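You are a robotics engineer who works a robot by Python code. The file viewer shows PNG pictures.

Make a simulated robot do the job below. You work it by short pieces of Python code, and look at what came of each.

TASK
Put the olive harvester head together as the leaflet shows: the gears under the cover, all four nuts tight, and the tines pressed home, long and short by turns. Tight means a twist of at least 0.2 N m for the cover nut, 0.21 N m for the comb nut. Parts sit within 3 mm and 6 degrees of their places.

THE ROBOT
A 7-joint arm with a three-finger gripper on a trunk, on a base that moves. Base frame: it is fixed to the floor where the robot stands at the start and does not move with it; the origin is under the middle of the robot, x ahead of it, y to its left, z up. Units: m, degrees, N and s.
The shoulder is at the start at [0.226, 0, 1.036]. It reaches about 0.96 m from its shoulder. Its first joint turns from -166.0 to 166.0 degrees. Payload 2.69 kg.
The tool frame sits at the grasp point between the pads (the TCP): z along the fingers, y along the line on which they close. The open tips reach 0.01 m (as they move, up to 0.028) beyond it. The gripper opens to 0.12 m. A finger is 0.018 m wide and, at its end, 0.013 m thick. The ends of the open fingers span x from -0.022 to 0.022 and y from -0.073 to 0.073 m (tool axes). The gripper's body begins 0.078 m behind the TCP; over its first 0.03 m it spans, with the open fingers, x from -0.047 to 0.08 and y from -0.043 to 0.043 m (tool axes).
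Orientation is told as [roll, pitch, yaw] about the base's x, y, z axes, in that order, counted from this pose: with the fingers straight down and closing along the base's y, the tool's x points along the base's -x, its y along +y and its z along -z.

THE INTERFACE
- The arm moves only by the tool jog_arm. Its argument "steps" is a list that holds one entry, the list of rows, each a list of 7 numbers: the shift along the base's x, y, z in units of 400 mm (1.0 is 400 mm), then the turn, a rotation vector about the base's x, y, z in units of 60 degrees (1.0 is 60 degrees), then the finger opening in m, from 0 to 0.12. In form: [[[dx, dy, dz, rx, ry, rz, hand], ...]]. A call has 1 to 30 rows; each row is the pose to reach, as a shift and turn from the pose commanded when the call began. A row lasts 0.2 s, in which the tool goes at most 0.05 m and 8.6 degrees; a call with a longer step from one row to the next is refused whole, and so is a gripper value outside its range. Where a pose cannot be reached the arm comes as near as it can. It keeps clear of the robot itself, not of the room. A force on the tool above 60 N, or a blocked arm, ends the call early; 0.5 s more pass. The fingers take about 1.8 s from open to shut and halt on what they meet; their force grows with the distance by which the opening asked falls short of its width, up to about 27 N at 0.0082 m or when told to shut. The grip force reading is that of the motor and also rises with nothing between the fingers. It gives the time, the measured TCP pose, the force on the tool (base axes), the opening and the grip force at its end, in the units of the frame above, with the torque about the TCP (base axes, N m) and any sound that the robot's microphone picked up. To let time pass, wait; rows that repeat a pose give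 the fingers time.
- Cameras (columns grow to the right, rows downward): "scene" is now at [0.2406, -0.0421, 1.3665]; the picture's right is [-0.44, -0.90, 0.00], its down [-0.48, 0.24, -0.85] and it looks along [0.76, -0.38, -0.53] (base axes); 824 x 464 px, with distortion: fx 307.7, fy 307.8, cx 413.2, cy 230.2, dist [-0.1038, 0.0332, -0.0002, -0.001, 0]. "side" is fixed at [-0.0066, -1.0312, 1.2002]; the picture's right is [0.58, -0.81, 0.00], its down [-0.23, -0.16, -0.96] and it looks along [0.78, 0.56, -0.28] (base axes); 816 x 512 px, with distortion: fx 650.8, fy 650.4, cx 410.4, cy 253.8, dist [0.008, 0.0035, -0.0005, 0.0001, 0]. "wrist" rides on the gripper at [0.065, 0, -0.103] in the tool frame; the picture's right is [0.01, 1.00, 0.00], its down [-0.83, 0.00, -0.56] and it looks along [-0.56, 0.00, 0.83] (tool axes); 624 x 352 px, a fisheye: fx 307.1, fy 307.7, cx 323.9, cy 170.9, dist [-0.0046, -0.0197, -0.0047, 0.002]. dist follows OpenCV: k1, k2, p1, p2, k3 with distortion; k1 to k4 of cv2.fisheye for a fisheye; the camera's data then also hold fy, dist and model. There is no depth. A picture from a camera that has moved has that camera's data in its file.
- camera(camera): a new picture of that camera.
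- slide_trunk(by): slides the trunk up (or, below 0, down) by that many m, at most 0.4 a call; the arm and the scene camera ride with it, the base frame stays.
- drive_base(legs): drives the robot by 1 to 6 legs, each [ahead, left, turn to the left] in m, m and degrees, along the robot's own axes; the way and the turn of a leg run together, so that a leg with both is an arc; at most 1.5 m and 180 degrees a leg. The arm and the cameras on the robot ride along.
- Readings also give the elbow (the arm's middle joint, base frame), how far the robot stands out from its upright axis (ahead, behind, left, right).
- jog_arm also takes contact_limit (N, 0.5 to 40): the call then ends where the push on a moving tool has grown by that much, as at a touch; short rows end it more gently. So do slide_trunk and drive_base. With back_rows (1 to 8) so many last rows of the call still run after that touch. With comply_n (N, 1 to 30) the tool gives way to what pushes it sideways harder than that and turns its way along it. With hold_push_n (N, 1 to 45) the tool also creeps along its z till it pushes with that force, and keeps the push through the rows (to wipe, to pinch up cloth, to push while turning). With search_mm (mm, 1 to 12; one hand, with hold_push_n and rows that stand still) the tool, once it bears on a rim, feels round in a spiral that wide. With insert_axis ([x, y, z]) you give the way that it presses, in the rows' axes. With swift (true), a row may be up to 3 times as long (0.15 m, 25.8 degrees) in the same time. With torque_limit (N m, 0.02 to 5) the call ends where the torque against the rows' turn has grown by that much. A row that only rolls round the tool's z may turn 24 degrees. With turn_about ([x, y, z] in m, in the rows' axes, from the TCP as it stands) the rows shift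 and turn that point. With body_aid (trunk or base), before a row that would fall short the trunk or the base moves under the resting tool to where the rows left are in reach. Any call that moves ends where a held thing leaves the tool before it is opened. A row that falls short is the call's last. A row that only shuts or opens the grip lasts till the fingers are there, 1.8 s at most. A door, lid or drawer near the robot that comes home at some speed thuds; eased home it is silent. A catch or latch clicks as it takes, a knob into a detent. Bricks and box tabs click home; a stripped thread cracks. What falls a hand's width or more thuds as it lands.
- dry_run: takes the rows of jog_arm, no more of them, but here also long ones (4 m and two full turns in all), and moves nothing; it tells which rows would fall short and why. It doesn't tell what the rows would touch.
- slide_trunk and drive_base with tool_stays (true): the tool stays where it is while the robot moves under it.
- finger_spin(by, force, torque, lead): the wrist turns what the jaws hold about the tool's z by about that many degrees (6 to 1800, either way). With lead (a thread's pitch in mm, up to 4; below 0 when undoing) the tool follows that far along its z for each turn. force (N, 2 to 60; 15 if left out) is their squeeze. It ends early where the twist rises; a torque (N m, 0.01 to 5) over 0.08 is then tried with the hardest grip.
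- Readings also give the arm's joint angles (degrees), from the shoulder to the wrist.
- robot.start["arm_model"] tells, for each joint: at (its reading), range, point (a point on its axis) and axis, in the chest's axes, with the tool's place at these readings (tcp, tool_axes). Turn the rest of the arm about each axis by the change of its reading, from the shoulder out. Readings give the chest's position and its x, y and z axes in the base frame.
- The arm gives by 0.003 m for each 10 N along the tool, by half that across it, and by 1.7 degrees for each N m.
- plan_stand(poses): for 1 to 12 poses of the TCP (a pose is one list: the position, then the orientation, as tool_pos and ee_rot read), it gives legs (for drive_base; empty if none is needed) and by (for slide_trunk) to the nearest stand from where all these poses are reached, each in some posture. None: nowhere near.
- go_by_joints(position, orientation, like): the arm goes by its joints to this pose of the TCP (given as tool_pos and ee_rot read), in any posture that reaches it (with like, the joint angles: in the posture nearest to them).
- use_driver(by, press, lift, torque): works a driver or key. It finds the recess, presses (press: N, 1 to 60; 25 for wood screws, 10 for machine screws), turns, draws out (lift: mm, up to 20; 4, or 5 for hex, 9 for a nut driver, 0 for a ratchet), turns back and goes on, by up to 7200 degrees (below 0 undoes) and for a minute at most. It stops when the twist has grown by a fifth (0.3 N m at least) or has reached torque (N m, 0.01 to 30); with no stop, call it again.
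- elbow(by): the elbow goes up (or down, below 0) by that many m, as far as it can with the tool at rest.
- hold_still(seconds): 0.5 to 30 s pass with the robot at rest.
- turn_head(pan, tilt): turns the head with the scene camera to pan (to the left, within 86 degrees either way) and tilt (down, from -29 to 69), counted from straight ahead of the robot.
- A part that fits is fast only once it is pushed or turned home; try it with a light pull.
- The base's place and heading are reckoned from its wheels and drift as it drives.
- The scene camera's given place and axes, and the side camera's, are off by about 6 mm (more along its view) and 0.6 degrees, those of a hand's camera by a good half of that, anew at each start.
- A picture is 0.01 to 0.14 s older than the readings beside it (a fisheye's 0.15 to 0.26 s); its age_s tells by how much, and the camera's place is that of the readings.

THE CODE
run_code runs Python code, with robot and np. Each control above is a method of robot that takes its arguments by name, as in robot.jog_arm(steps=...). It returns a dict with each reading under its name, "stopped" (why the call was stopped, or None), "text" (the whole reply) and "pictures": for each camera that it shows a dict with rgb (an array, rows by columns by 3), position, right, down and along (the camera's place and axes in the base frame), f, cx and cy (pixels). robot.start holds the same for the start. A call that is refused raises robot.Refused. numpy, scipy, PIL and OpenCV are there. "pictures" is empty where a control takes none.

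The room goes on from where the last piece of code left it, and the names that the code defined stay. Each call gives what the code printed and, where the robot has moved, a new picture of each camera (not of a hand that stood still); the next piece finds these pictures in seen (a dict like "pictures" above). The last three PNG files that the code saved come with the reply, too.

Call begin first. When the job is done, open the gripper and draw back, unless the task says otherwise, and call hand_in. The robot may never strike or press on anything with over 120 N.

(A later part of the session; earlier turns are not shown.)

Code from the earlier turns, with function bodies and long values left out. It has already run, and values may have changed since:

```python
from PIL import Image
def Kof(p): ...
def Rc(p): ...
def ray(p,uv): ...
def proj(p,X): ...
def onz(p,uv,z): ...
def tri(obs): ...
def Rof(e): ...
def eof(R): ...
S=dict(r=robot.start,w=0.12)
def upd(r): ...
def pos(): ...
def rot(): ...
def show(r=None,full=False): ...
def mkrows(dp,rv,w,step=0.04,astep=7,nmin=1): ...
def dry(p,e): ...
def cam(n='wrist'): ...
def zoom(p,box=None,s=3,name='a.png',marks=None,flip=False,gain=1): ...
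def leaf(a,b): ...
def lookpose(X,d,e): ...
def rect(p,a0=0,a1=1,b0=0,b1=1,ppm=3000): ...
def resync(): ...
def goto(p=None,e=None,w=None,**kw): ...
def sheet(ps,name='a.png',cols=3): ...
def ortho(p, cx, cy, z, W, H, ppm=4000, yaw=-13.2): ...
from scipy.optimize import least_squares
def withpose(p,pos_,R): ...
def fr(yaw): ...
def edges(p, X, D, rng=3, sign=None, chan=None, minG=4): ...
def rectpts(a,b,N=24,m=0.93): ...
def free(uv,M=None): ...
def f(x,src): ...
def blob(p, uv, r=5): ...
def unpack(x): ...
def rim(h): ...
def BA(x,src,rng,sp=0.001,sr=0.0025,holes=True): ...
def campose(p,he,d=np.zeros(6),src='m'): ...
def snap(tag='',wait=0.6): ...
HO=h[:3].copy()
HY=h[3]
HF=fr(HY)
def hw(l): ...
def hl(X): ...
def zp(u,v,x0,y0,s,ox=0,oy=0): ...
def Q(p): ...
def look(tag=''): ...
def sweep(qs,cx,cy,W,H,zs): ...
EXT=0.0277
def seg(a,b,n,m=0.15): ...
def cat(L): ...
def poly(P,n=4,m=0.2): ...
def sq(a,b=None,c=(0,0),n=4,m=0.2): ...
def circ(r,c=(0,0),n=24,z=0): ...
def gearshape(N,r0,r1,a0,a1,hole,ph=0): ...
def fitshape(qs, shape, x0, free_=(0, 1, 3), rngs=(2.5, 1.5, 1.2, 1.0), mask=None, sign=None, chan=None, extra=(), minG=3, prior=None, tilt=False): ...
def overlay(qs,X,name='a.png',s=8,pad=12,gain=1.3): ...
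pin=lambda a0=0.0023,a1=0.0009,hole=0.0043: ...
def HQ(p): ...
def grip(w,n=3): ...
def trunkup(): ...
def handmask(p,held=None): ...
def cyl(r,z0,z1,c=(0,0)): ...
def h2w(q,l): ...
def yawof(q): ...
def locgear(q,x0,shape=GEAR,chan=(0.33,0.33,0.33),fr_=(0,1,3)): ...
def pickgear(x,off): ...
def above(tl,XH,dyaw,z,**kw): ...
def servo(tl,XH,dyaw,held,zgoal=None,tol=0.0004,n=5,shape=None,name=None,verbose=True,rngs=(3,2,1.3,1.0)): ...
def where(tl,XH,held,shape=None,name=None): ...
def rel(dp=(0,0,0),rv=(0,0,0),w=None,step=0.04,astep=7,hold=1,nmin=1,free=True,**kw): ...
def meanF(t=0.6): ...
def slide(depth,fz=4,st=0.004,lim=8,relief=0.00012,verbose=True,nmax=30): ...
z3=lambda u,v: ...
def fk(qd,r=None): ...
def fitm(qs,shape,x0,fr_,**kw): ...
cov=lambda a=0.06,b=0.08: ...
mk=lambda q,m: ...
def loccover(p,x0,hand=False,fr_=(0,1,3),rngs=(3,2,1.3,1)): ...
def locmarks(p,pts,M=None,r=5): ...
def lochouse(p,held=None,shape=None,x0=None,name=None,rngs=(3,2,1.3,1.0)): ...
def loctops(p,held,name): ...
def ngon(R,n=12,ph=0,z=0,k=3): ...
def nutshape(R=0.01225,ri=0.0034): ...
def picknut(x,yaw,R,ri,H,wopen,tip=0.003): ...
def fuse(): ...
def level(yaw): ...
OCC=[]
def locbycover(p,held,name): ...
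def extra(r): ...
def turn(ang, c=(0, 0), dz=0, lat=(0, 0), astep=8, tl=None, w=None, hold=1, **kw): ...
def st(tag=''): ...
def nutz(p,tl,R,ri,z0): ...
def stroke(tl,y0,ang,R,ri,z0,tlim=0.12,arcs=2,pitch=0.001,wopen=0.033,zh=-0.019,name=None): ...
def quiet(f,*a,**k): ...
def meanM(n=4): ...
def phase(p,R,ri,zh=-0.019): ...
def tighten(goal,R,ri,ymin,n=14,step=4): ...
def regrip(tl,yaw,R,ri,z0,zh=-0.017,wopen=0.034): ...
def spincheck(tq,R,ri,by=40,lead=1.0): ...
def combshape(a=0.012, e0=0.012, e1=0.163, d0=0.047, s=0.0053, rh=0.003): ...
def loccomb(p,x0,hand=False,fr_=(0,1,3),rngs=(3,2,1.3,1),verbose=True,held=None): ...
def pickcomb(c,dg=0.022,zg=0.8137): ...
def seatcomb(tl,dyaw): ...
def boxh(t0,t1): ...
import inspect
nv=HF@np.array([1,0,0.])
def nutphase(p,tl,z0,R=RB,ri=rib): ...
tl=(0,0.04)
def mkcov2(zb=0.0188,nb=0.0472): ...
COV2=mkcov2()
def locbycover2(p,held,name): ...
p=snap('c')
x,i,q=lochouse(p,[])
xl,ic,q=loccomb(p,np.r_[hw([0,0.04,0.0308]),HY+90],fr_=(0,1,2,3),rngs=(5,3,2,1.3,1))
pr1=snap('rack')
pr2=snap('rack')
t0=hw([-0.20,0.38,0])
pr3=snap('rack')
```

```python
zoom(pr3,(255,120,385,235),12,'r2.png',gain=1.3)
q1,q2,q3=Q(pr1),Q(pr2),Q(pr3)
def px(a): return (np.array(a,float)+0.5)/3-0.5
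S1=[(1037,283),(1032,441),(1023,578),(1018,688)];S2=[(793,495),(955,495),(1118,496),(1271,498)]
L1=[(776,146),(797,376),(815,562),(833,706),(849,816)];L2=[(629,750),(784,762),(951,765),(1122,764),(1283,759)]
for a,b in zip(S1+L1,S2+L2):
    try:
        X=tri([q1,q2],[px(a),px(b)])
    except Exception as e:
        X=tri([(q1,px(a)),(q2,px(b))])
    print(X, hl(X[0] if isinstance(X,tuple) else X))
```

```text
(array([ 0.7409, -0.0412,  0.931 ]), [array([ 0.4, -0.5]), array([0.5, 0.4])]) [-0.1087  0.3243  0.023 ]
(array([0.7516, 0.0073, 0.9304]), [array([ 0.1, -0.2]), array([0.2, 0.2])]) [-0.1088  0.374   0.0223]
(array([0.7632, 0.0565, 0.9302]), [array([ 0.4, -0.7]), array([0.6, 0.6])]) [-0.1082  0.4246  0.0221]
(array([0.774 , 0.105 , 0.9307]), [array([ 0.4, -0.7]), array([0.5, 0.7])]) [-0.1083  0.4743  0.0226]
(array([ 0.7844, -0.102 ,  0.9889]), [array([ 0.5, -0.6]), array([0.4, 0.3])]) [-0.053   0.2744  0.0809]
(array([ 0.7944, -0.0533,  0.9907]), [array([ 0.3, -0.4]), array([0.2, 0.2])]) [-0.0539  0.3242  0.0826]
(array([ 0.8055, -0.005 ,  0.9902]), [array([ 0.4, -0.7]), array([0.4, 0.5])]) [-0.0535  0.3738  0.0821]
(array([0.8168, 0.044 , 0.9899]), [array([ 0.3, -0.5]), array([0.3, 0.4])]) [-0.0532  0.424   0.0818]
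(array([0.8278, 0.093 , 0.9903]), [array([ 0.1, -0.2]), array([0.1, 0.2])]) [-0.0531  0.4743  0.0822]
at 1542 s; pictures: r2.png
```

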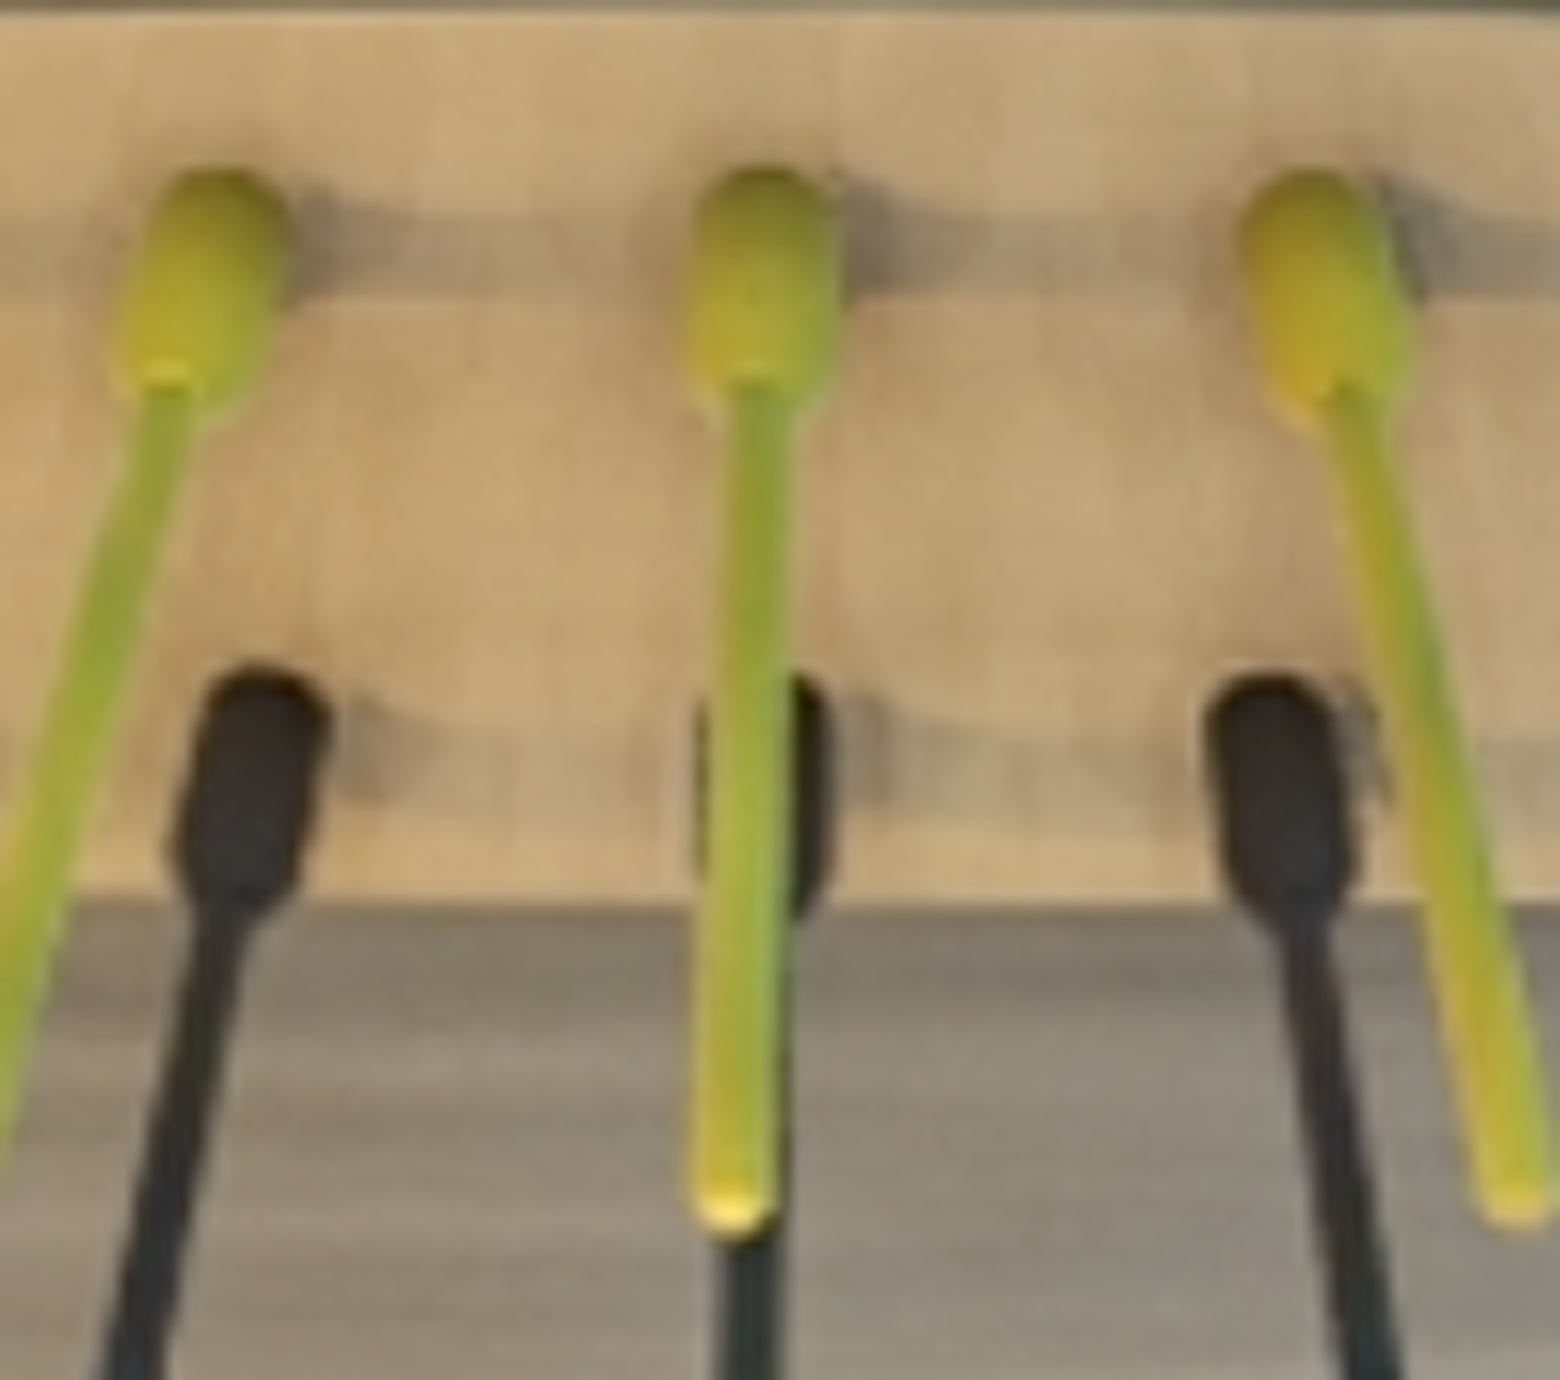

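```python
TP=dict(rr=0.0025,rf=0.007,h1=0.022,h2=0.030)
def tinepts(q,B,T,rr=None,rf=None,parts='frbt',zr=None):
    # B foot-bottom centre, T centre of the top ball
    rr=TP['rr'] if rr is None else rr;rf=TP['rf'] if rf is None else rf
    L=np.linalg.norm(T-B);a=(T-B)/L;c=q['position'];X=[];D=[];K=[]
    def side(s,r,k):
        P=B+a*s;e=np.cross(a,P-c);e/=np.linalg.norm(e)
        for sg in(-1,1): X.append(P+sg*r*e);D.append(a*sg);K.append(k)
    if 'f' in parts:
        for s in np.linspace(0.003,TP['h1']-0.003,5): side(s,rf,0)
    if 'r' in parts:
        z0,z1=(0.06,L-0.003) if zr is None else zr
        for s in np.arange(z1,z0,-0.004): side(s,rr,1)
    if 'b' in parts:
        u=c-B;u-=a*(u@a);u/=np.linalg.norm(u);v=np.cross(a,u)
        for th in np.radians(np.linspace(-70,70,9)):
            X.append(B+rf*(u*np.cos(th)+v*np.sin(th)));D.append(-u*np.sin(th)+v*np.cos(th));K.append(2)
    if 't' in parts:
        d=T-c;d/=np.linalg.norm(d);u=a-d*(a@d);u/=np.linalg.norm(u);v=np.cross(d,u)
        for th in np.radians(np.linspace(-60,60,5)):
            X.append(T+rr*(u*np.cos(th)+v*np.sin(th)));D.append(-u*np.sin(th)+v*np.cos(th));K.append(3)
    return np.array(X),np.array(D),np.array(K)
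def fittine(qs,x0,idx,parts='frbt',rngs=(2,1.5,1.2,1),masks=None,zr=None,chan=None,minG=3,prior=None):
    # x = Bx,By,Bz,Tx,Ty,Tz,rr,rf
    x=np.array(x0,float);idx=list(idx);L0=np.linalg.norm(x[3:6]-x[:3])
    if zr is None: zr=(0.06,L0-0.003)
    for rng in rngs:
        obs=[]
        for j,q in enumerate(qs):
            X,D,K=tinepts(q,x[:3],x[3:6],x[6],x[7],parts,zr);m,n,ok=edges(q,X,D,rng,None,chan,minG)
            if masks is not None and masks[j] is not None: ok&=free(m,masks[j])
            obs.append((m,n,ok))
        def f(v):
            y=x.copy();y[idx]=v
            r=[((proj(q,tinepts(q,y[:3],y[3:6],y[6],y[7],parts,zr)[0])-m)*n).sum(1)[ok] for q,(m,n,ok) in zip(qs,obs)]
            r.append((v-np.array(x0,float)[idx])*(20 if prior is None else prior))
            return np.concatenate(r)
        s=least_squares(f,x[idx],loss='soft_l1',f_scale=0.3,x_scale=0.001);x[idx]=s.x
    nk=[sum(int((ok&(K==k)).sum()) for (m,n,ok) in obs) for k in range(4)]
    return x,dict(n=nk,med=float(np.median(abs(s.fun[:-len(idx)])).round(2)))
def tineov(qs,x,name='a.png',parts='frbt',pad=10):
    ims=[]
    for q in qs:
        uv=proj(q,tinepts(q,x[:3],x[3:6],x[6],x[7],parts)[0]);lo=uv.min(0)-pad-10;hi=uv.max(0)+pad+10
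        ims.append(zoom(q,(lo[0],lo[1],hi[0],hi[1]),7,name,marks=uv,gain=1.3))
    H=max(i.shape[0] for i in ims);Image.fromarray(np.hstack([np.pad(i,((0,H-i.shape[0]),(0,0),(0,0))) for i in ims])).save(name)
RK={}
for nm,n_,t_,zt in [('S1',-0.1085,0.3243,0.9305),('S3',-0.1085,0.4243,0.9305),('L1',-0.0535,0.3243,0.990),('L3',-0.0535,0.4243,0.990),('L4',-0.0535,0.4743,0.990)]:
    b=hw([n_,t_,0]);x0=[b[0],b[1],0.802,b[0],b[1],zt,0.0025,0.007]
    qs=[q1,q2,q3] if nm[0]=='L' else [q1,q2,q3]
    x,i=fittine(qs,x0,range(8),masks=[handmask(p_) for p_ in (pr1,pr2,pr3)],rngs=(3,2,1.5,1.2,1));print(nm,x,(x[3:6]-x[:3])*1000,x[6:]*1000,i);RK[nm]=x
tineov([q1,q2,q3],RK['L1'],'a.png');tineov([q1,q2,q3],RK['S1'],'b.png')
```

```text
S1 [ 0.7414 -0.0413  0.8023  0.7419 -0.0421  0.9288  0.0025  0.0069] [  0.4266  -0.7637 126.5323] [2.4967 6.9022] {'n': [30, 102, 27, 15], 'med': 0.26}
S3 [0.7621 0.0558 0.8037 0.7646 0.056  0.9269 0.0028 0.0069] [  2.5215   0.1721 123.1944] [2.8148 6.8861] {'n': [30, 100, 27, 15], 'med': 0.27}
L1 [ 0.7949 -0.0535  0.8024  0.7947 -0.054   0.9891  0.0026  0.0065] [ -0.2104  -0.5156 186.7202] [2.5597 6.5243] {'n': [30, 174, 27, 5], 'med': 0.19}
L3 [0.817  0.044  0.802  0.8169 0.0438 0.989  0.0025 0.0066] [ -0.1422  -0.1676 186.9751] [2.5193 6.5724] {'n': [30, 178, 27, 10], 'med': 0.16}
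L4 [0.8276 0.0929 0.8022 0.8279 0.0927 0.9897 0.0025 0.0065] [  0.2626  -0.1421 187.5338] [2.5496 6.4697] {'n': [30, 152, 27, 5], 'med': 0.13}
at 1542 s; pictures: a.png, b.png
```

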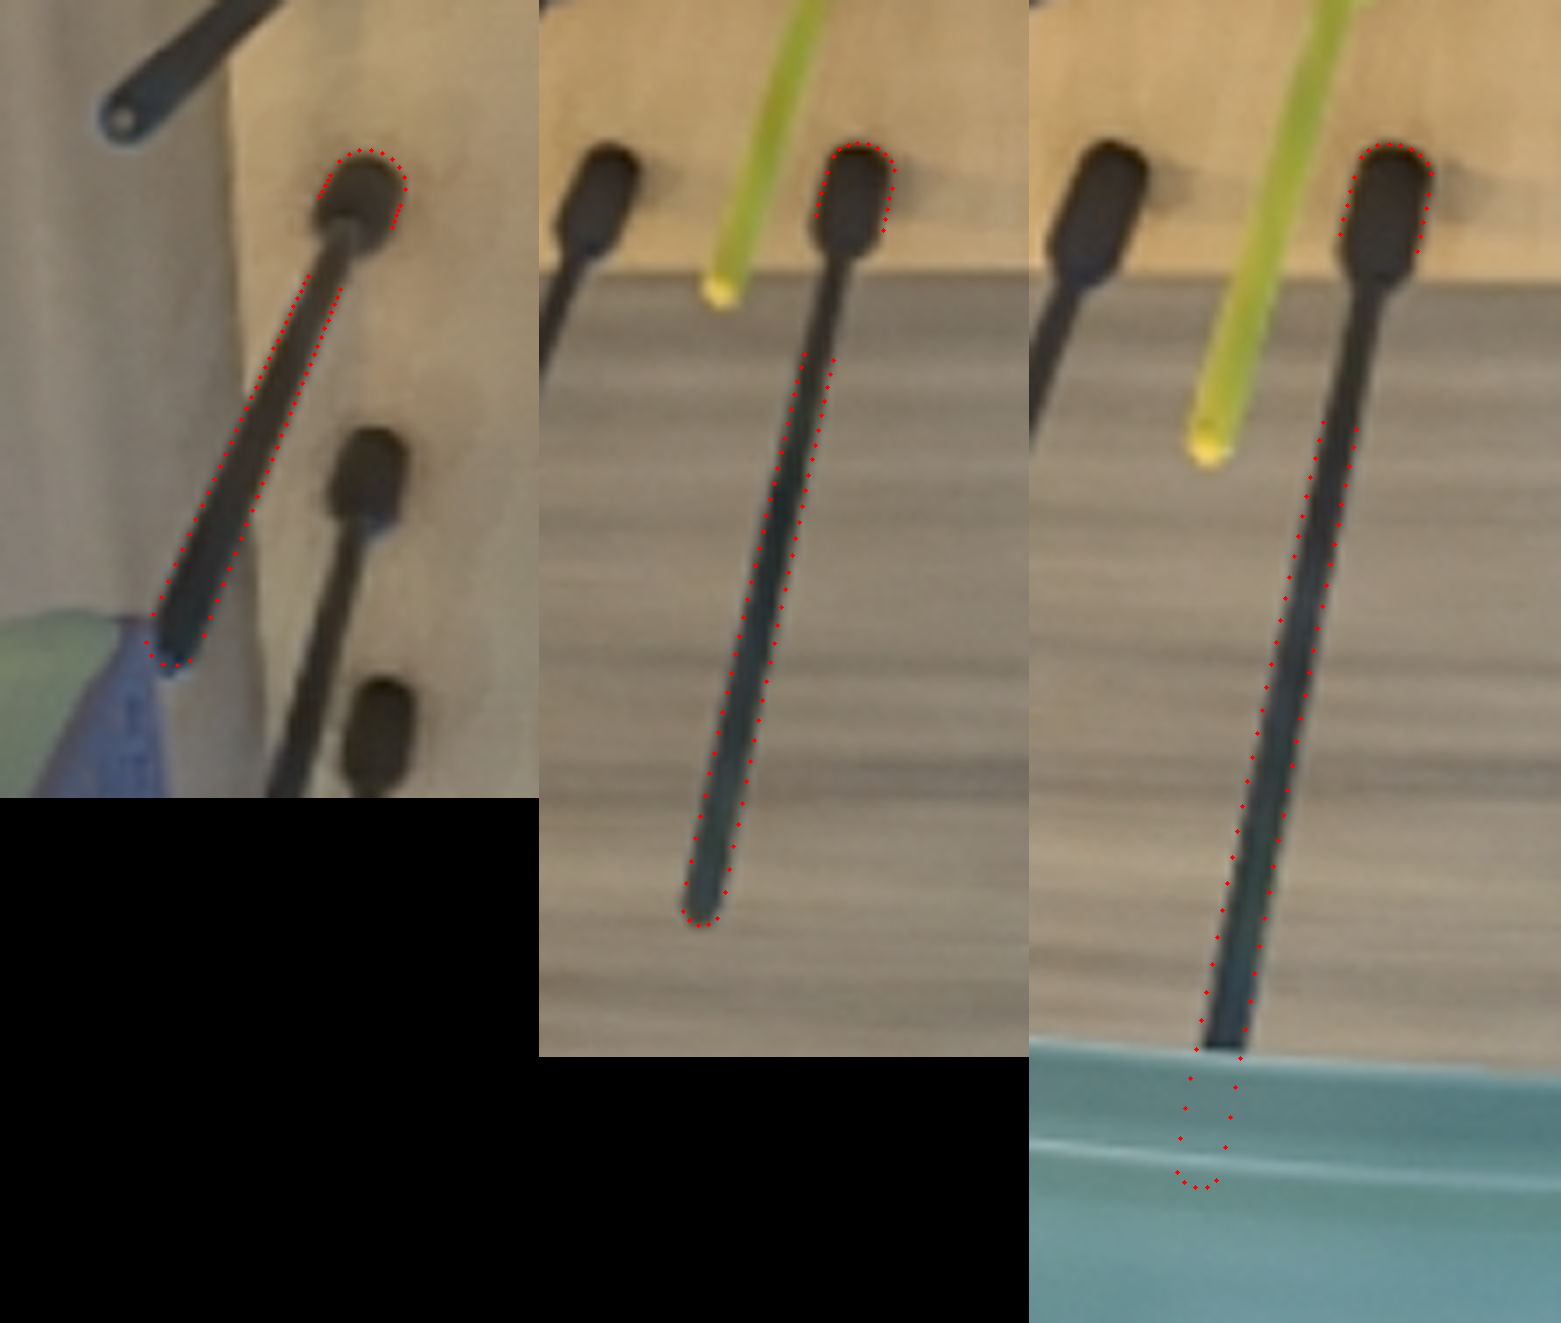

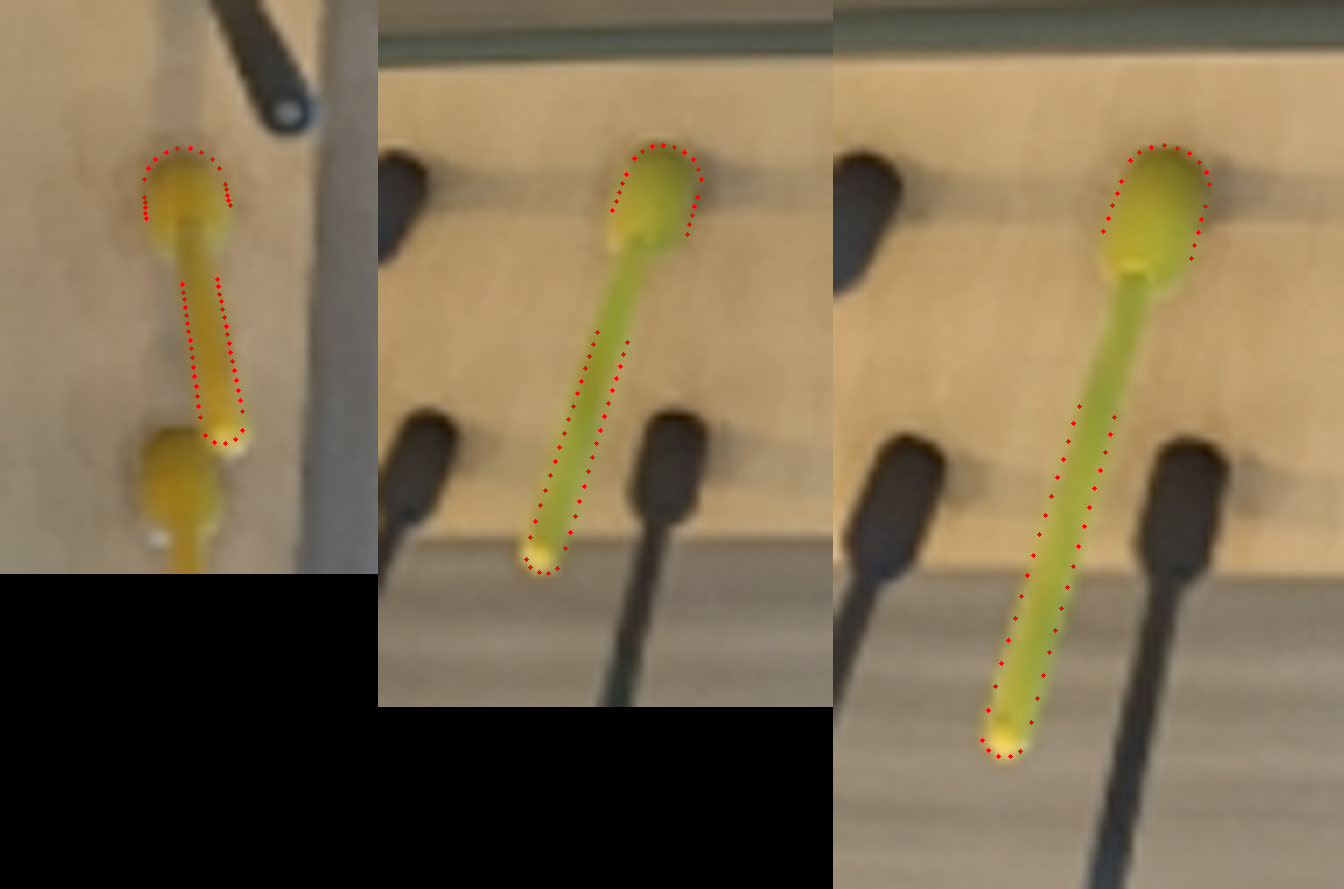

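```python
show(rel((0,0,0.08),w=0.04));print(S['r']['elbow'],S['r']['trunk travel left (down, up)'])
for nm,l,z in [('S1',(-0.1085,0.3243),0.915),('S4',(-0.1085,0.4743),0.915),('L4',(-0.0535,0.4743),0.965),('R5',(0,-0.194),1.14),('R1',(0,-0.09),1.14),('L1',(0,0.09),1.14),('L5',(0,0.194),1.14)]:
    for yaw in (HY+90,):
        b=hw([l[0],l[1],0]);print(nm,yaw,end=': ');dry([b[0],b[1],z],[0,0,yaw])
```

```text
t 1542.9 pos [0.666, 0.0345, 1.0745] rot [0.0, -0.1, -12.5] F [0.3, 0.0, 0.3] M [0.01, -0.03, 0.0] w 0.0396 g 0.2 stop None q [-119.4, 106.7, 65.8, 85.3, -106.3, -114.5, 26.1]
   > joints allow a turn about the tool's z of: [140.0, 0.0]
[0.3603, -0.0778, 1.1509] [-0.611, 0.002]
S1 77.41985789227748: every row is in reach
S4 77.41985789227748: every row is in reach
L4 77.41985789227748: every row is in reach
R5 77.41985789227748: would fall short: row 1, 2, 3, 4, 5, 6, 7, 8, 9, 10, 11, 12, 13 (row 1: the arm would meet the robot's body; short by 0.021 m and 3.0 degrees; another posture of the arm reaches the last pose; with body_aid the robot looks for a place from which the rows are in reach)
R1 77.41985789227748: every row is in reach
L1 77.41985789227748: would fall short: row 7, 8, 9 (row 7: the arm would meet the robot's body; short by 0.029 m and 7.0 degrees; another posture of the arm reaches the last pose; with body_aid the robot looks for a place from which the rows are in reach)
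L5 77.41985789227748: would fall short: row 6, 7, 8, 9 (row 6: the arm would meet the robot's body; short by 0.015 m and 5.0 degrees; another posture of the arm reaches the last pose; with body_aid the robot looks for a place from which the rows are in reach)
at 1543 s; pictures: scene, wrist, side
```

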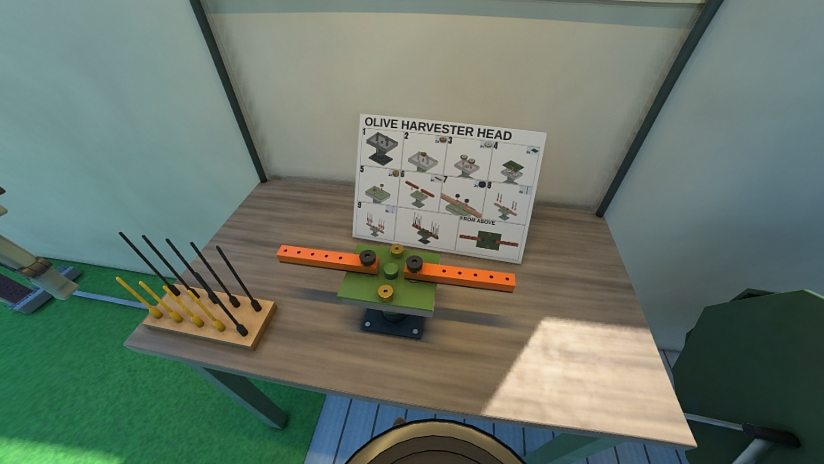

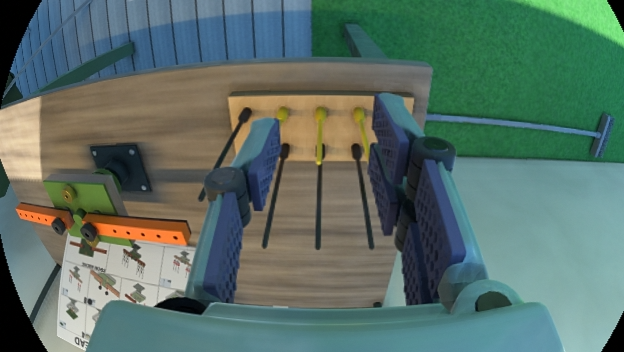

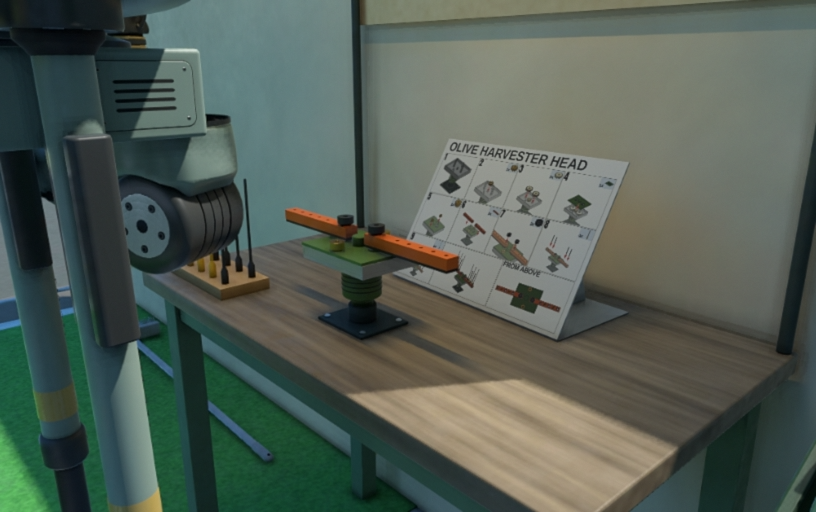

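```python
am=robot.start['arm_model'];print(am)
b=hw([-0.05,0.3,0]);show(goto([b[0],b[1],1.07],HY+45))
b=hw([0,0.194,0]);show(goto([b[0],b[1],1.07],HY+90));print(S['r']['elbow'])
r=upd(robot.elbow(by=0.1));resync();print(r['elbow'],r['joint angles']);trunkup()
for t_ in (0.194,0.09,-0.09,-0.194):
  for z in (1.13,1.15,1.17):
    b=hw([0,t_,0]);print(t_,z,end=': ');dry([b[0],b[1],z],[0,0,HY+90])
```

```text
{'at': [18.91, 110.01, 61.35, 98.86, -116.3, -113.1, -128.43], 'range': [[-164.0, 164.0], [-66.0, 124.0], [-147.0, 147.0], [2.0, 147.0], [-164.0, 164.0], [-115.0, 115.0], [-172.0, 172.0]], 'point': [[0.1, 0.0, 0.1], [0.1, 0.0, 0.0], [0.196, -0.0329, 0.037], [0.4045, -0.137, 0.1391], [0.3673, -0.2349, 0.1987], [0.2275, -0.4114, 0.2947], [0.2275, -0.4114, 0.2247]], 'axis': [[0.0, 0.0, -1.0], [-0.3241, -0.946, 0.0], [0.8889, -0.3045, 0.3422], [0.1287, -0.5509, -0.8246], [-0.5712, -0.7209, 0.3924], [-0.7838, 0.621, 0.0], [-0.0001, -0.0001, -1.0]], 'slides': [False, False, False, False, False, False, False], 'tcp': [0.2274, -0.4114, 0.0593], 'tool_axes': [[-1.0, -0.0006, 0.0001], [-0.0006, 1.0, -0.0001], [-0.0001, -0.0001, -1.0]]}
t 1545.0 pos [0.7951, -0.0789, 1.0702] rot [0.1, -0.2, 32.6] F [-0.3, 0.0, 0.7] M [-0.01, -0.02, -0.02] w 0.0396 g 0.0 stop None q [-103.4, 112.1, 70.9, 87.9, -112.3, -108.4, -37.4]
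   > joints allow a turn about the tool's z of: [210.0, 0.0]
t 1546.7 pos [0.8214, -0.1909, 1.0709] rot [0.0, -0.2, 77.7] F [0.1, 1.0, 0.6] M [-0.01, 0.01, 0.03] w 0.0396 g 0.1 stop None q [-95.8, 111.9, 67.1, 96.9, -115.7, -108.4, -100.7]
   > joints allow a turn about the tool's z of: [270.0, 0.0]
[0.499, -0.0899, 1.1781]
[0.4991, -0.087, 1.1768] [-95.8, 111.9, 67.1, 96.9, -115.7, -108.3, -100.5]
0.194 1.13: would fall short: row 2 (row 2: the arm would meet the robot's body; short by 0.014 m and 0.0 degrees; another posture of the arm reaches the last pose; with body_aid the robot looks for a place from which the rows are in reach)
0.194 1.15: would fall short: row 2 (row 2: the arm would meet the robot's body; short by 0.033 m and 0.0 degrees; another posture of the arm reaches the last pose; with body_aid the robot looks for a place from which the rows are in reach)
0.194 1.17: would fall short: row 1, 2 (row 1: the arm would meet the robot's body; short by 0.005 m and 0.0 degrees; another posture of the arm reaches the last pose; with body_aid the robot looks for a place from which the rows are in reach)
0.09 1.13: would fall short: row 3 (row 3: the arm would meet the robot's body; short by 0.012 m and 0.0 degrees; another posture of the arm reaches the last pose; with body_aid the robot looks for a place from which the rows are in reach)
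0.09 1.15: would fall short: row 2, 3 (row 2: the arm would meet the robot's body; short by 0.01 m and 0.0 degrees; another posture of the arm reaches the last pose; with body_aid the robot looks for a place from which the rows are in reach)
0.09 1.17: would fall short: row 2, 3 (row 2: the arm would meet the robot's body; short by 0.026 m and 0.0 degrees; another posture of the arm reaches the last pose; with body_aid the robot looks for a place from which the rows are in reach)
-0.09 1.13: every row is in reach
-0.09 1.15: every row is in reach
-0.09 1.17: every row is in reach
-0.194 1.13: every row is in reach
-0.194 1.15: every row is in reach
-0.194 1.17: every row is in reach
at 1547 s; pictures: scene, wrist, side
```

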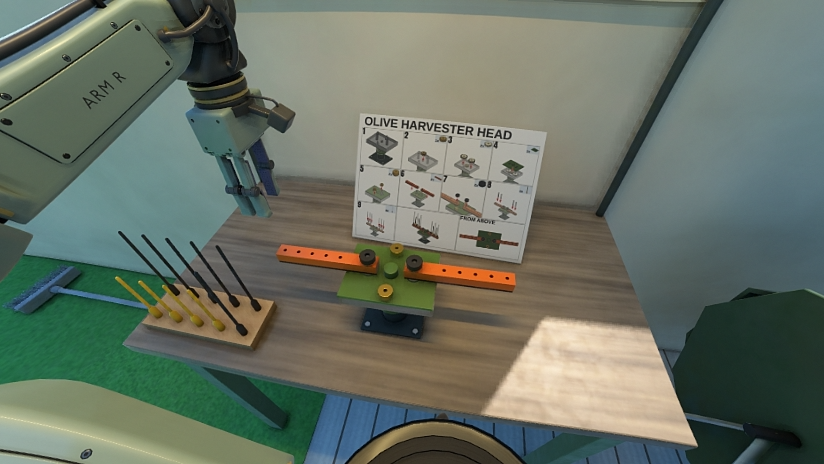

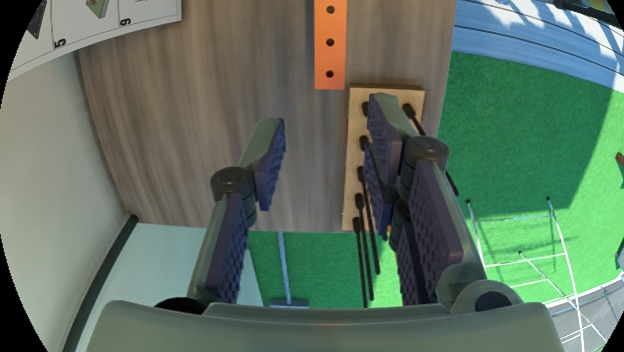

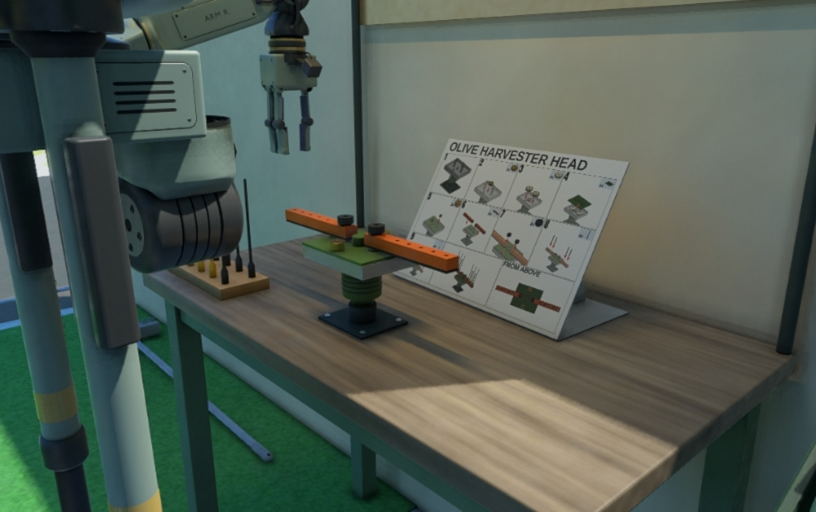

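```python
print(S['r']['text'])
print(hl([*S['r']['robot x, y, heading'][:2],0]))
r=robot.turn_head(pan=0,tilt=69);ps=robot.camera(camera='scene')['pictures']['scene'];zoom(ps,None,2,'a.png')
```

```text
t: 1547.2
tool_pos: [0.8212, -0.1907, 1.0709]
ee_rot: [0.0, -0.1, 77.6]
contact_force: [-1.1, -0.2, 0.1]
moment: [0.0, 0.0, 0.04]
width: 0.0396
grasp_force: 0.1
joint angles: [-95.8, 111.9, 67.1, 96.9, -115.7, -108.3, -100.5]
elbow: [0.4991, -0.087, 1.1768]
out of reach, approached as far as the arm can: row 1
trunk travel left (down, up): [-0.611, 0.002]
robot x, y, heading: [0.2061, -0.3592, -13.2]
stands out: [0.605, 0.306, 0.4, 0.306]
chest position: [0.3264, -0.3895, 1.0326]
chest axes: [[0.9738, -0.2272, 0.0], [0.2272, 0.9738, 0.0], [0.0, 0.0, 1.0]]
head pan, tilt: [10.1, 44.9]
[-0.5614 -0.1025 -0.9081]
at 1548 s; pictures: scene, wrist, side, a.png
```

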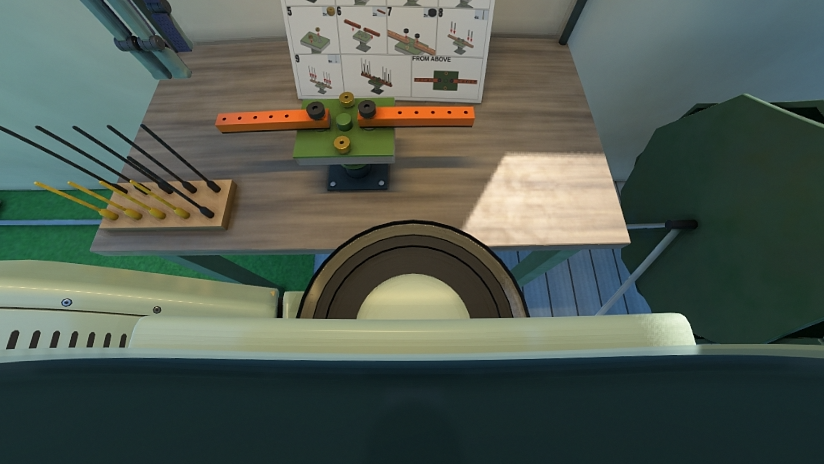

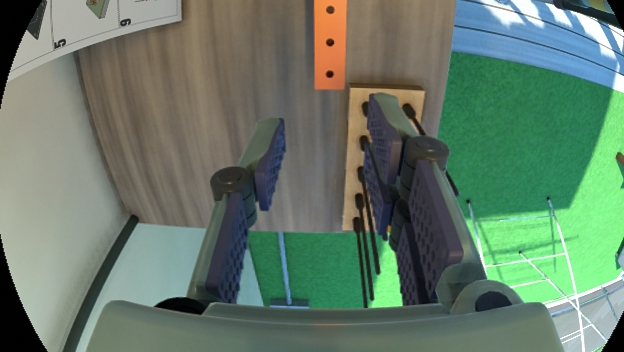

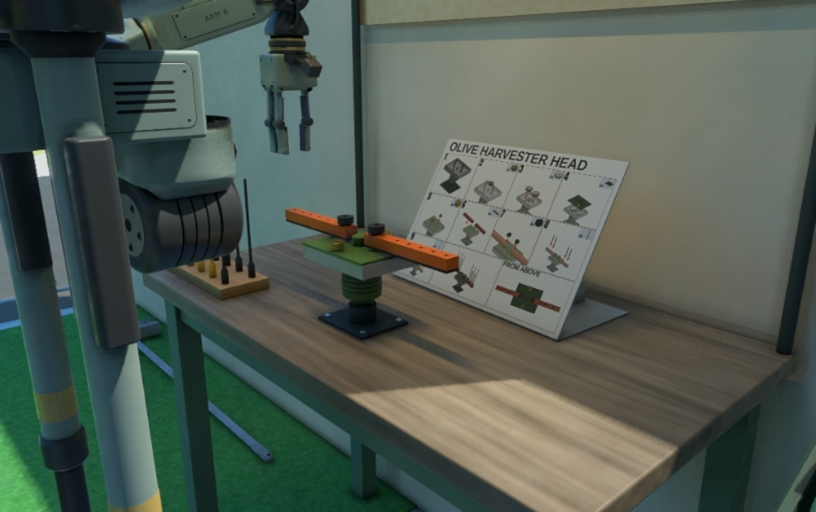

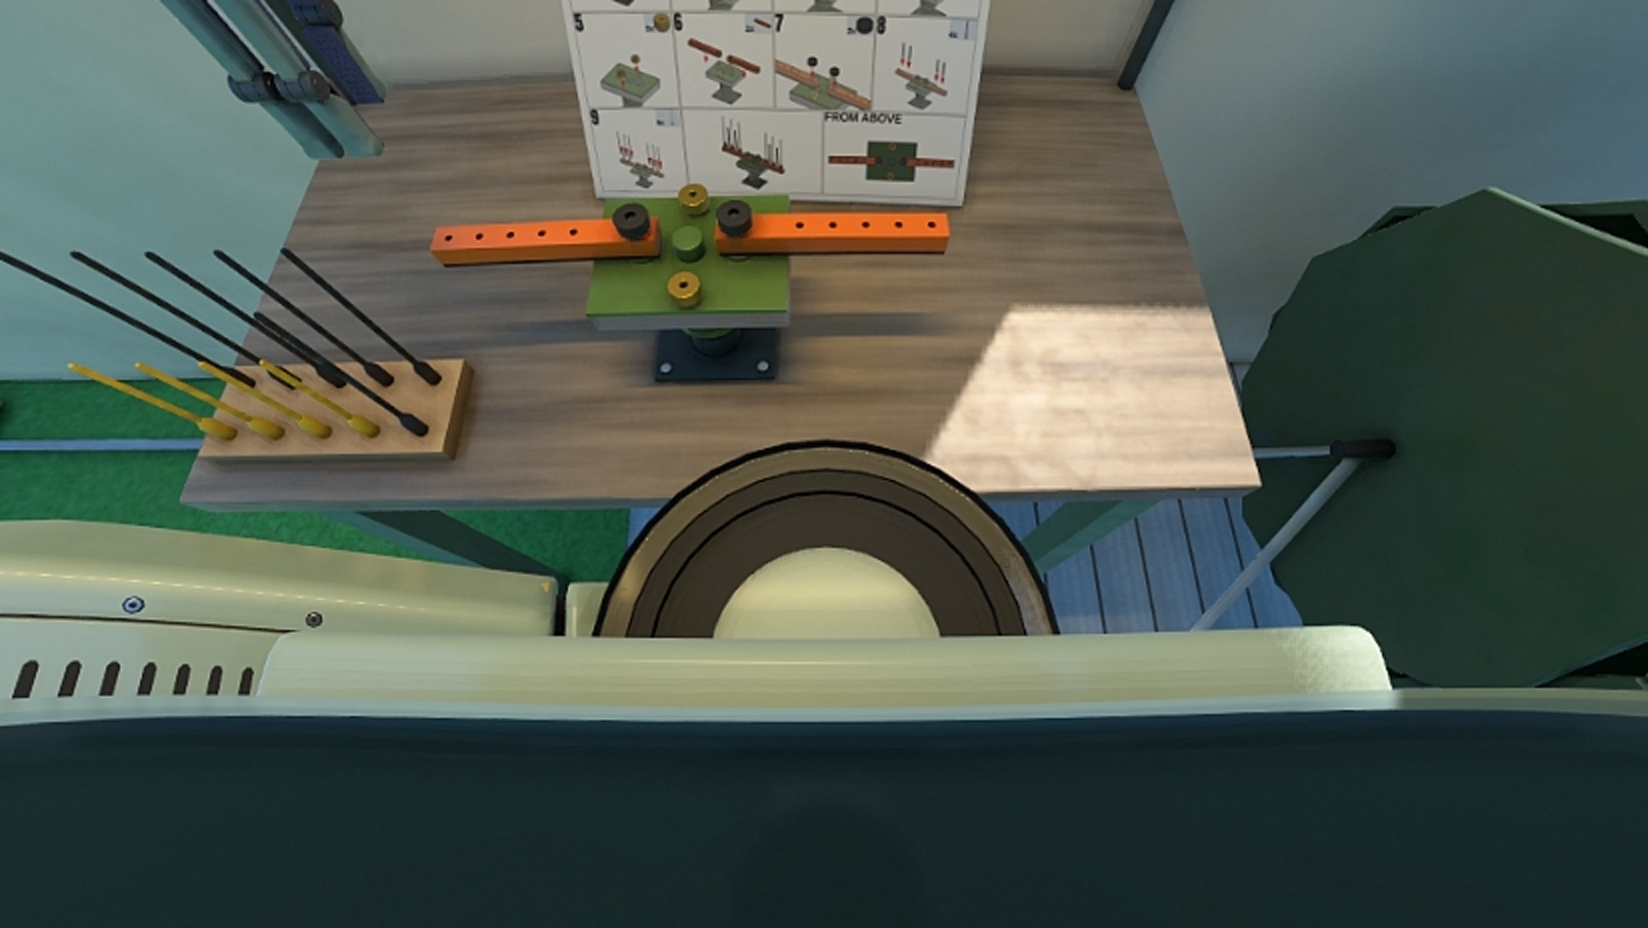

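```python
b=hw([0,0.04,0]);goto([b[0],b[1],1.03],HY+90,w=0.06)
pa=snap('ref');xa,ia,qa=lochouse(pa,[]);print(xa,ia['n'])
r=upd(robot.drive_base(legs=[[0,0.04,0],[0,0,18]],tool_stays=True));resync();show(r);print(r['robot x, y, heading'],r['elbow'])
robot.turn_head(pan=0,tilt=42)
pb=snap('ref');q=Q(pb);zoom(q,None,3,'a.png',marks=proj(q,COV2[0]@HF.T+HO))
```

```text
[  0.7763  -0.3816   0.9083 -12.5705] 77
t 1554.7 pos [0.7826, -0.3391, 1.0299] rot [0.2, 0.3, 77.8] F [0.0, 0.5, -0.9] M [-0.02, -0.01, 0.02] w 0.0595 g 0.1 stop None q [-60.8, 119.7, 65.8, 120.8, -127.9, -92.9, -140.0]
[0.2147, -0.3174, 5.3] [0.5912, -0.0346, 1.2254]
at 1557 s; pictures: scene, wrist, side, a.png
```

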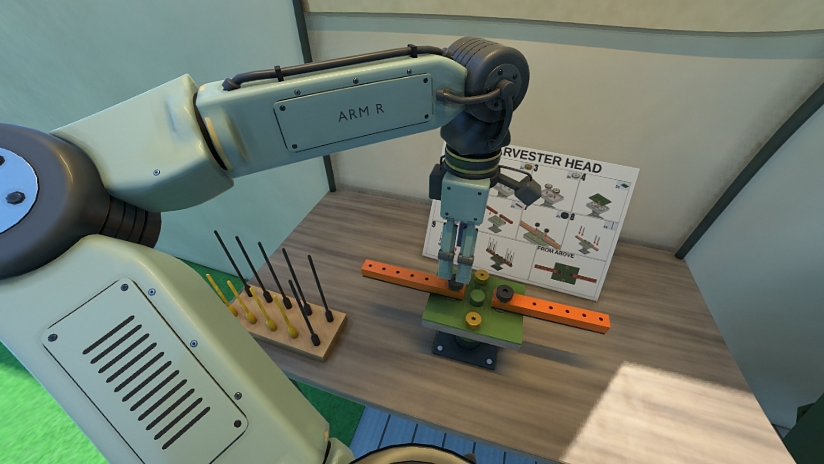

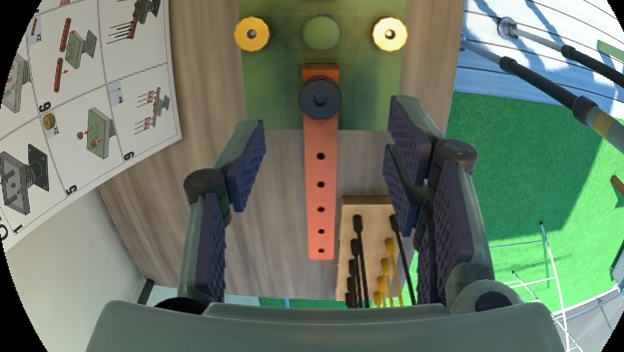

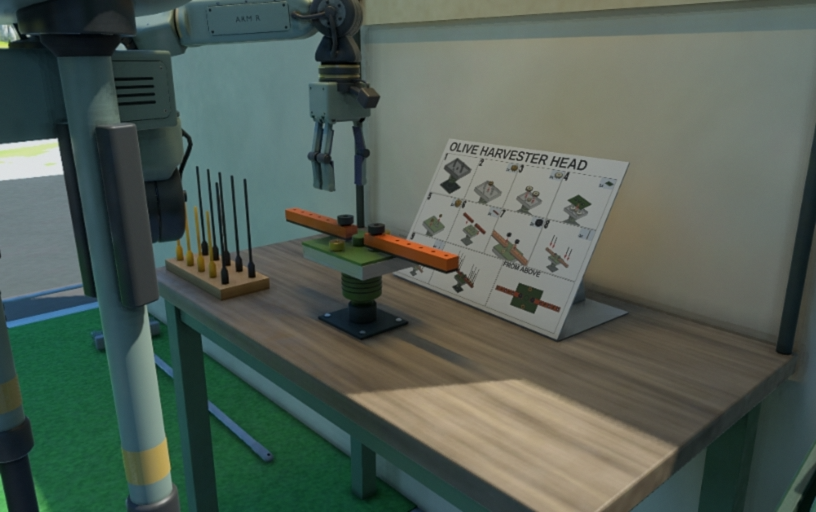

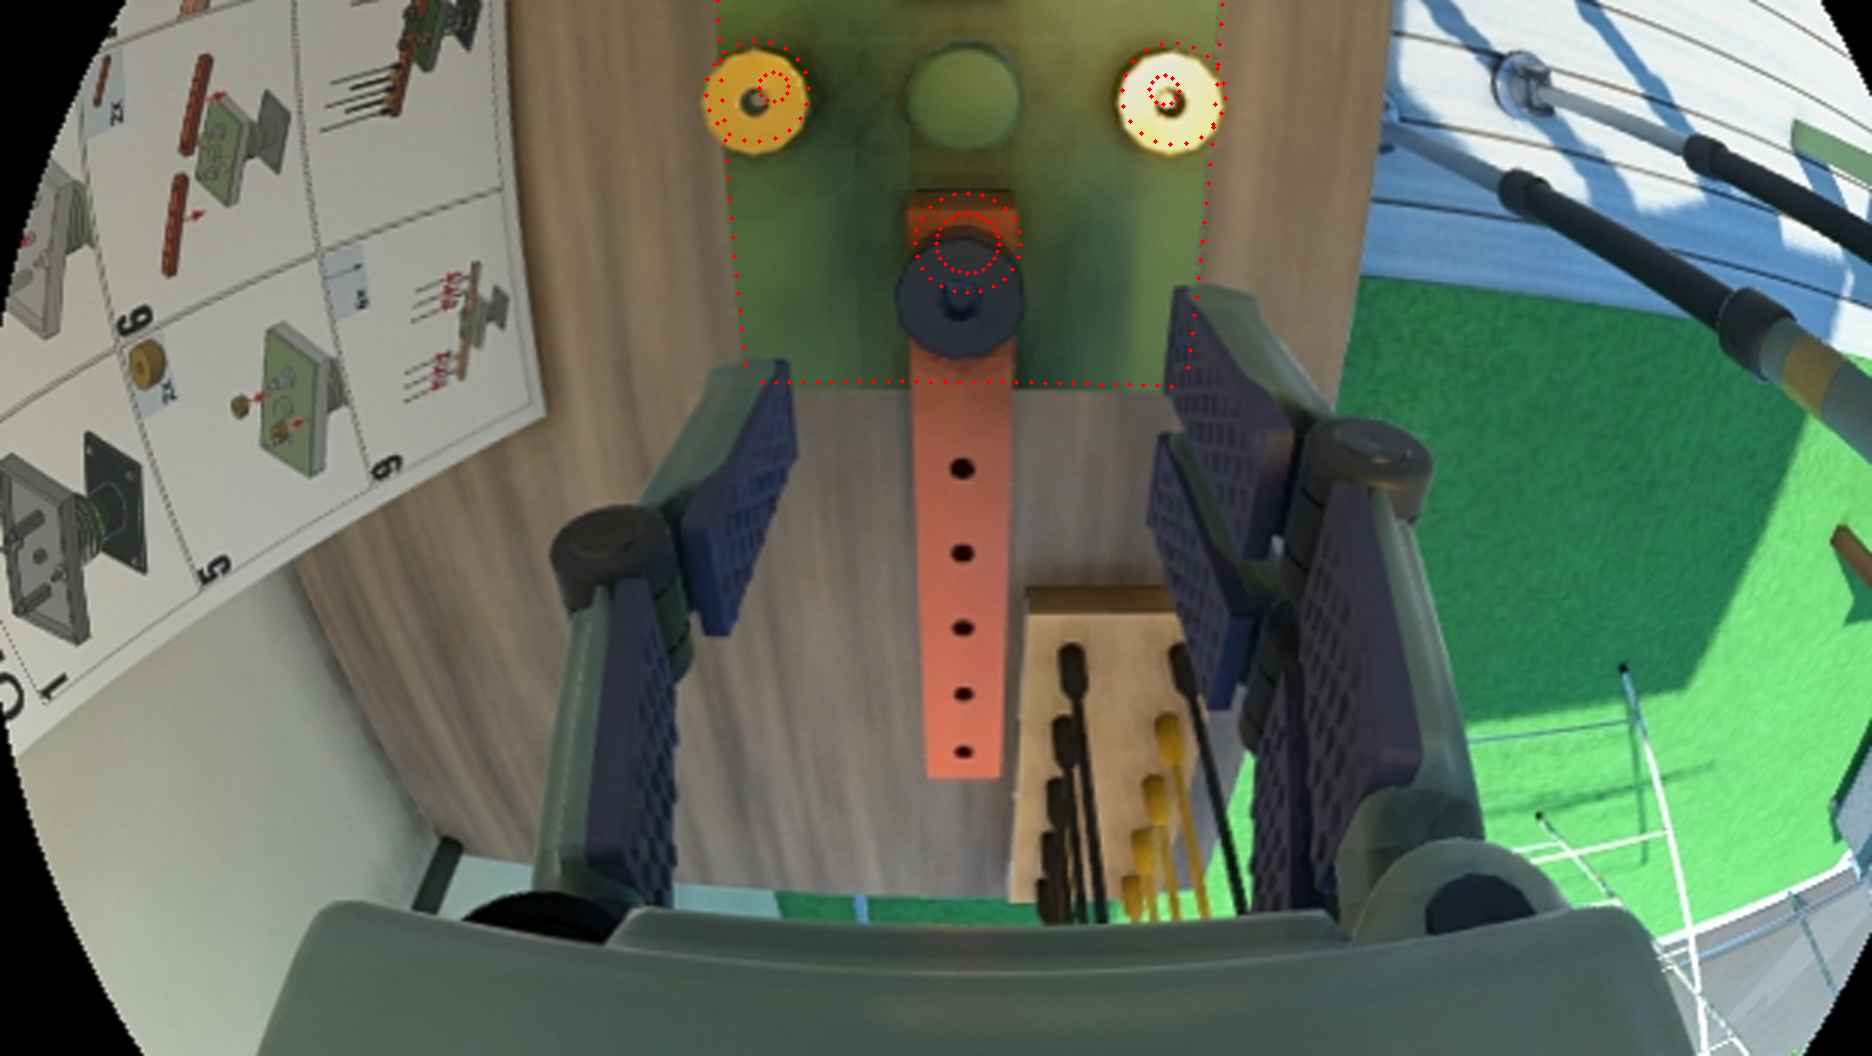

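```python
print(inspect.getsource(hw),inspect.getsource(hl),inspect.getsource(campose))
xs=[]
for l,yw in [((0,0.04),90),((0.01,0.02),60),((0,0.0),0),((0,-0.03),-90),((0,-0.0),-60),((0,0.02),30),((0,0.03),90)]:
    b=hw([l[0],l[1],0]);goto([b[0],b[1],1.03],HY+yw)
    p=snap('ref');x,i,q=lochouse(p,[]);print(x,i['n'],i['med'],S['r']['joint angles'][-1]);xs.append(x)
xs=np.array(xs);xm=xs.mean(0);print(xm,xs.std(0))
HO_old,HY_old,HF_old=HO.copy(),HY,HF.copy()
HO=xm[:3].copy();HY=xm[3];HF=fr(HY)
OCC[:]=[((P-HO_old)@HF_old)@HF.T+HO for P in OCC]
nv=HF[:,0].copy();tv=HF[:,1].copy()
for t_ in (0.194,0.09,-0.09,-0.194):
  for z in (1.15,1.17):
    b=hw([0,t_,0]);print(t_,z,end=': ');dry([b[0],b[1],z],[0,0,HY+90])
```

```text
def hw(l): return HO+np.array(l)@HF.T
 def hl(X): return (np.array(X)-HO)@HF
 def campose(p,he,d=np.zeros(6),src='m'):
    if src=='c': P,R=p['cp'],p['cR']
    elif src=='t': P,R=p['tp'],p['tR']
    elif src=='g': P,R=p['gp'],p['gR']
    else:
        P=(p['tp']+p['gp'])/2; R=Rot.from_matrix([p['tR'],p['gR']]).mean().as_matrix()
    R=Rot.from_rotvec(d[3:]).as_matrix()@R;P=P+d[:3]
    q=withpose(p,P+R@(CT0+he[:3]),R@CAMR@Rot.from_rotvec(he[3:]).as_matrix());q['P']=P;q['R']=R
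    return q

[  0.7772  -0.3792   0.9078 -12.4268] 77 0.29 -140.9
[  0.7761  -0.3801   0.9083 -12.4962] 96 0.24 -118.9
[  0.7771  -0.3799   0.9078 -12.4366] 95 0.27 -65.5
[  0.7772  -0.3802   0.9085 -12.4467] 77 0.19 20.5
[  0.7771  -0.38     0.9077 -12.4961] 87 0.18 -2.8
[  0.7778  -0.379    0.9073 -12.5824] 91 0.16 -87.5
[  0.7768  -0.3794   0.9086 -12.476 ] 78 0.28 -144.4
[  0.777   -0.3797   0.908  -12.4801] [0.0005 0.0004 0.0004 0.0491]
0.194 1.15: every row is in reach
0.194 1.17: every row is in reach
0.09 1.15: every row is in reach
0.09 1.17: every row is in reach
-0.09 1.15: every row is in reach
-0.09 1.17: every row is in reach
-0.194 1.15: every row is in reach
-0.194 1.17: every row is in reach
at 1575 s; pictures: scene, wrist, side
```

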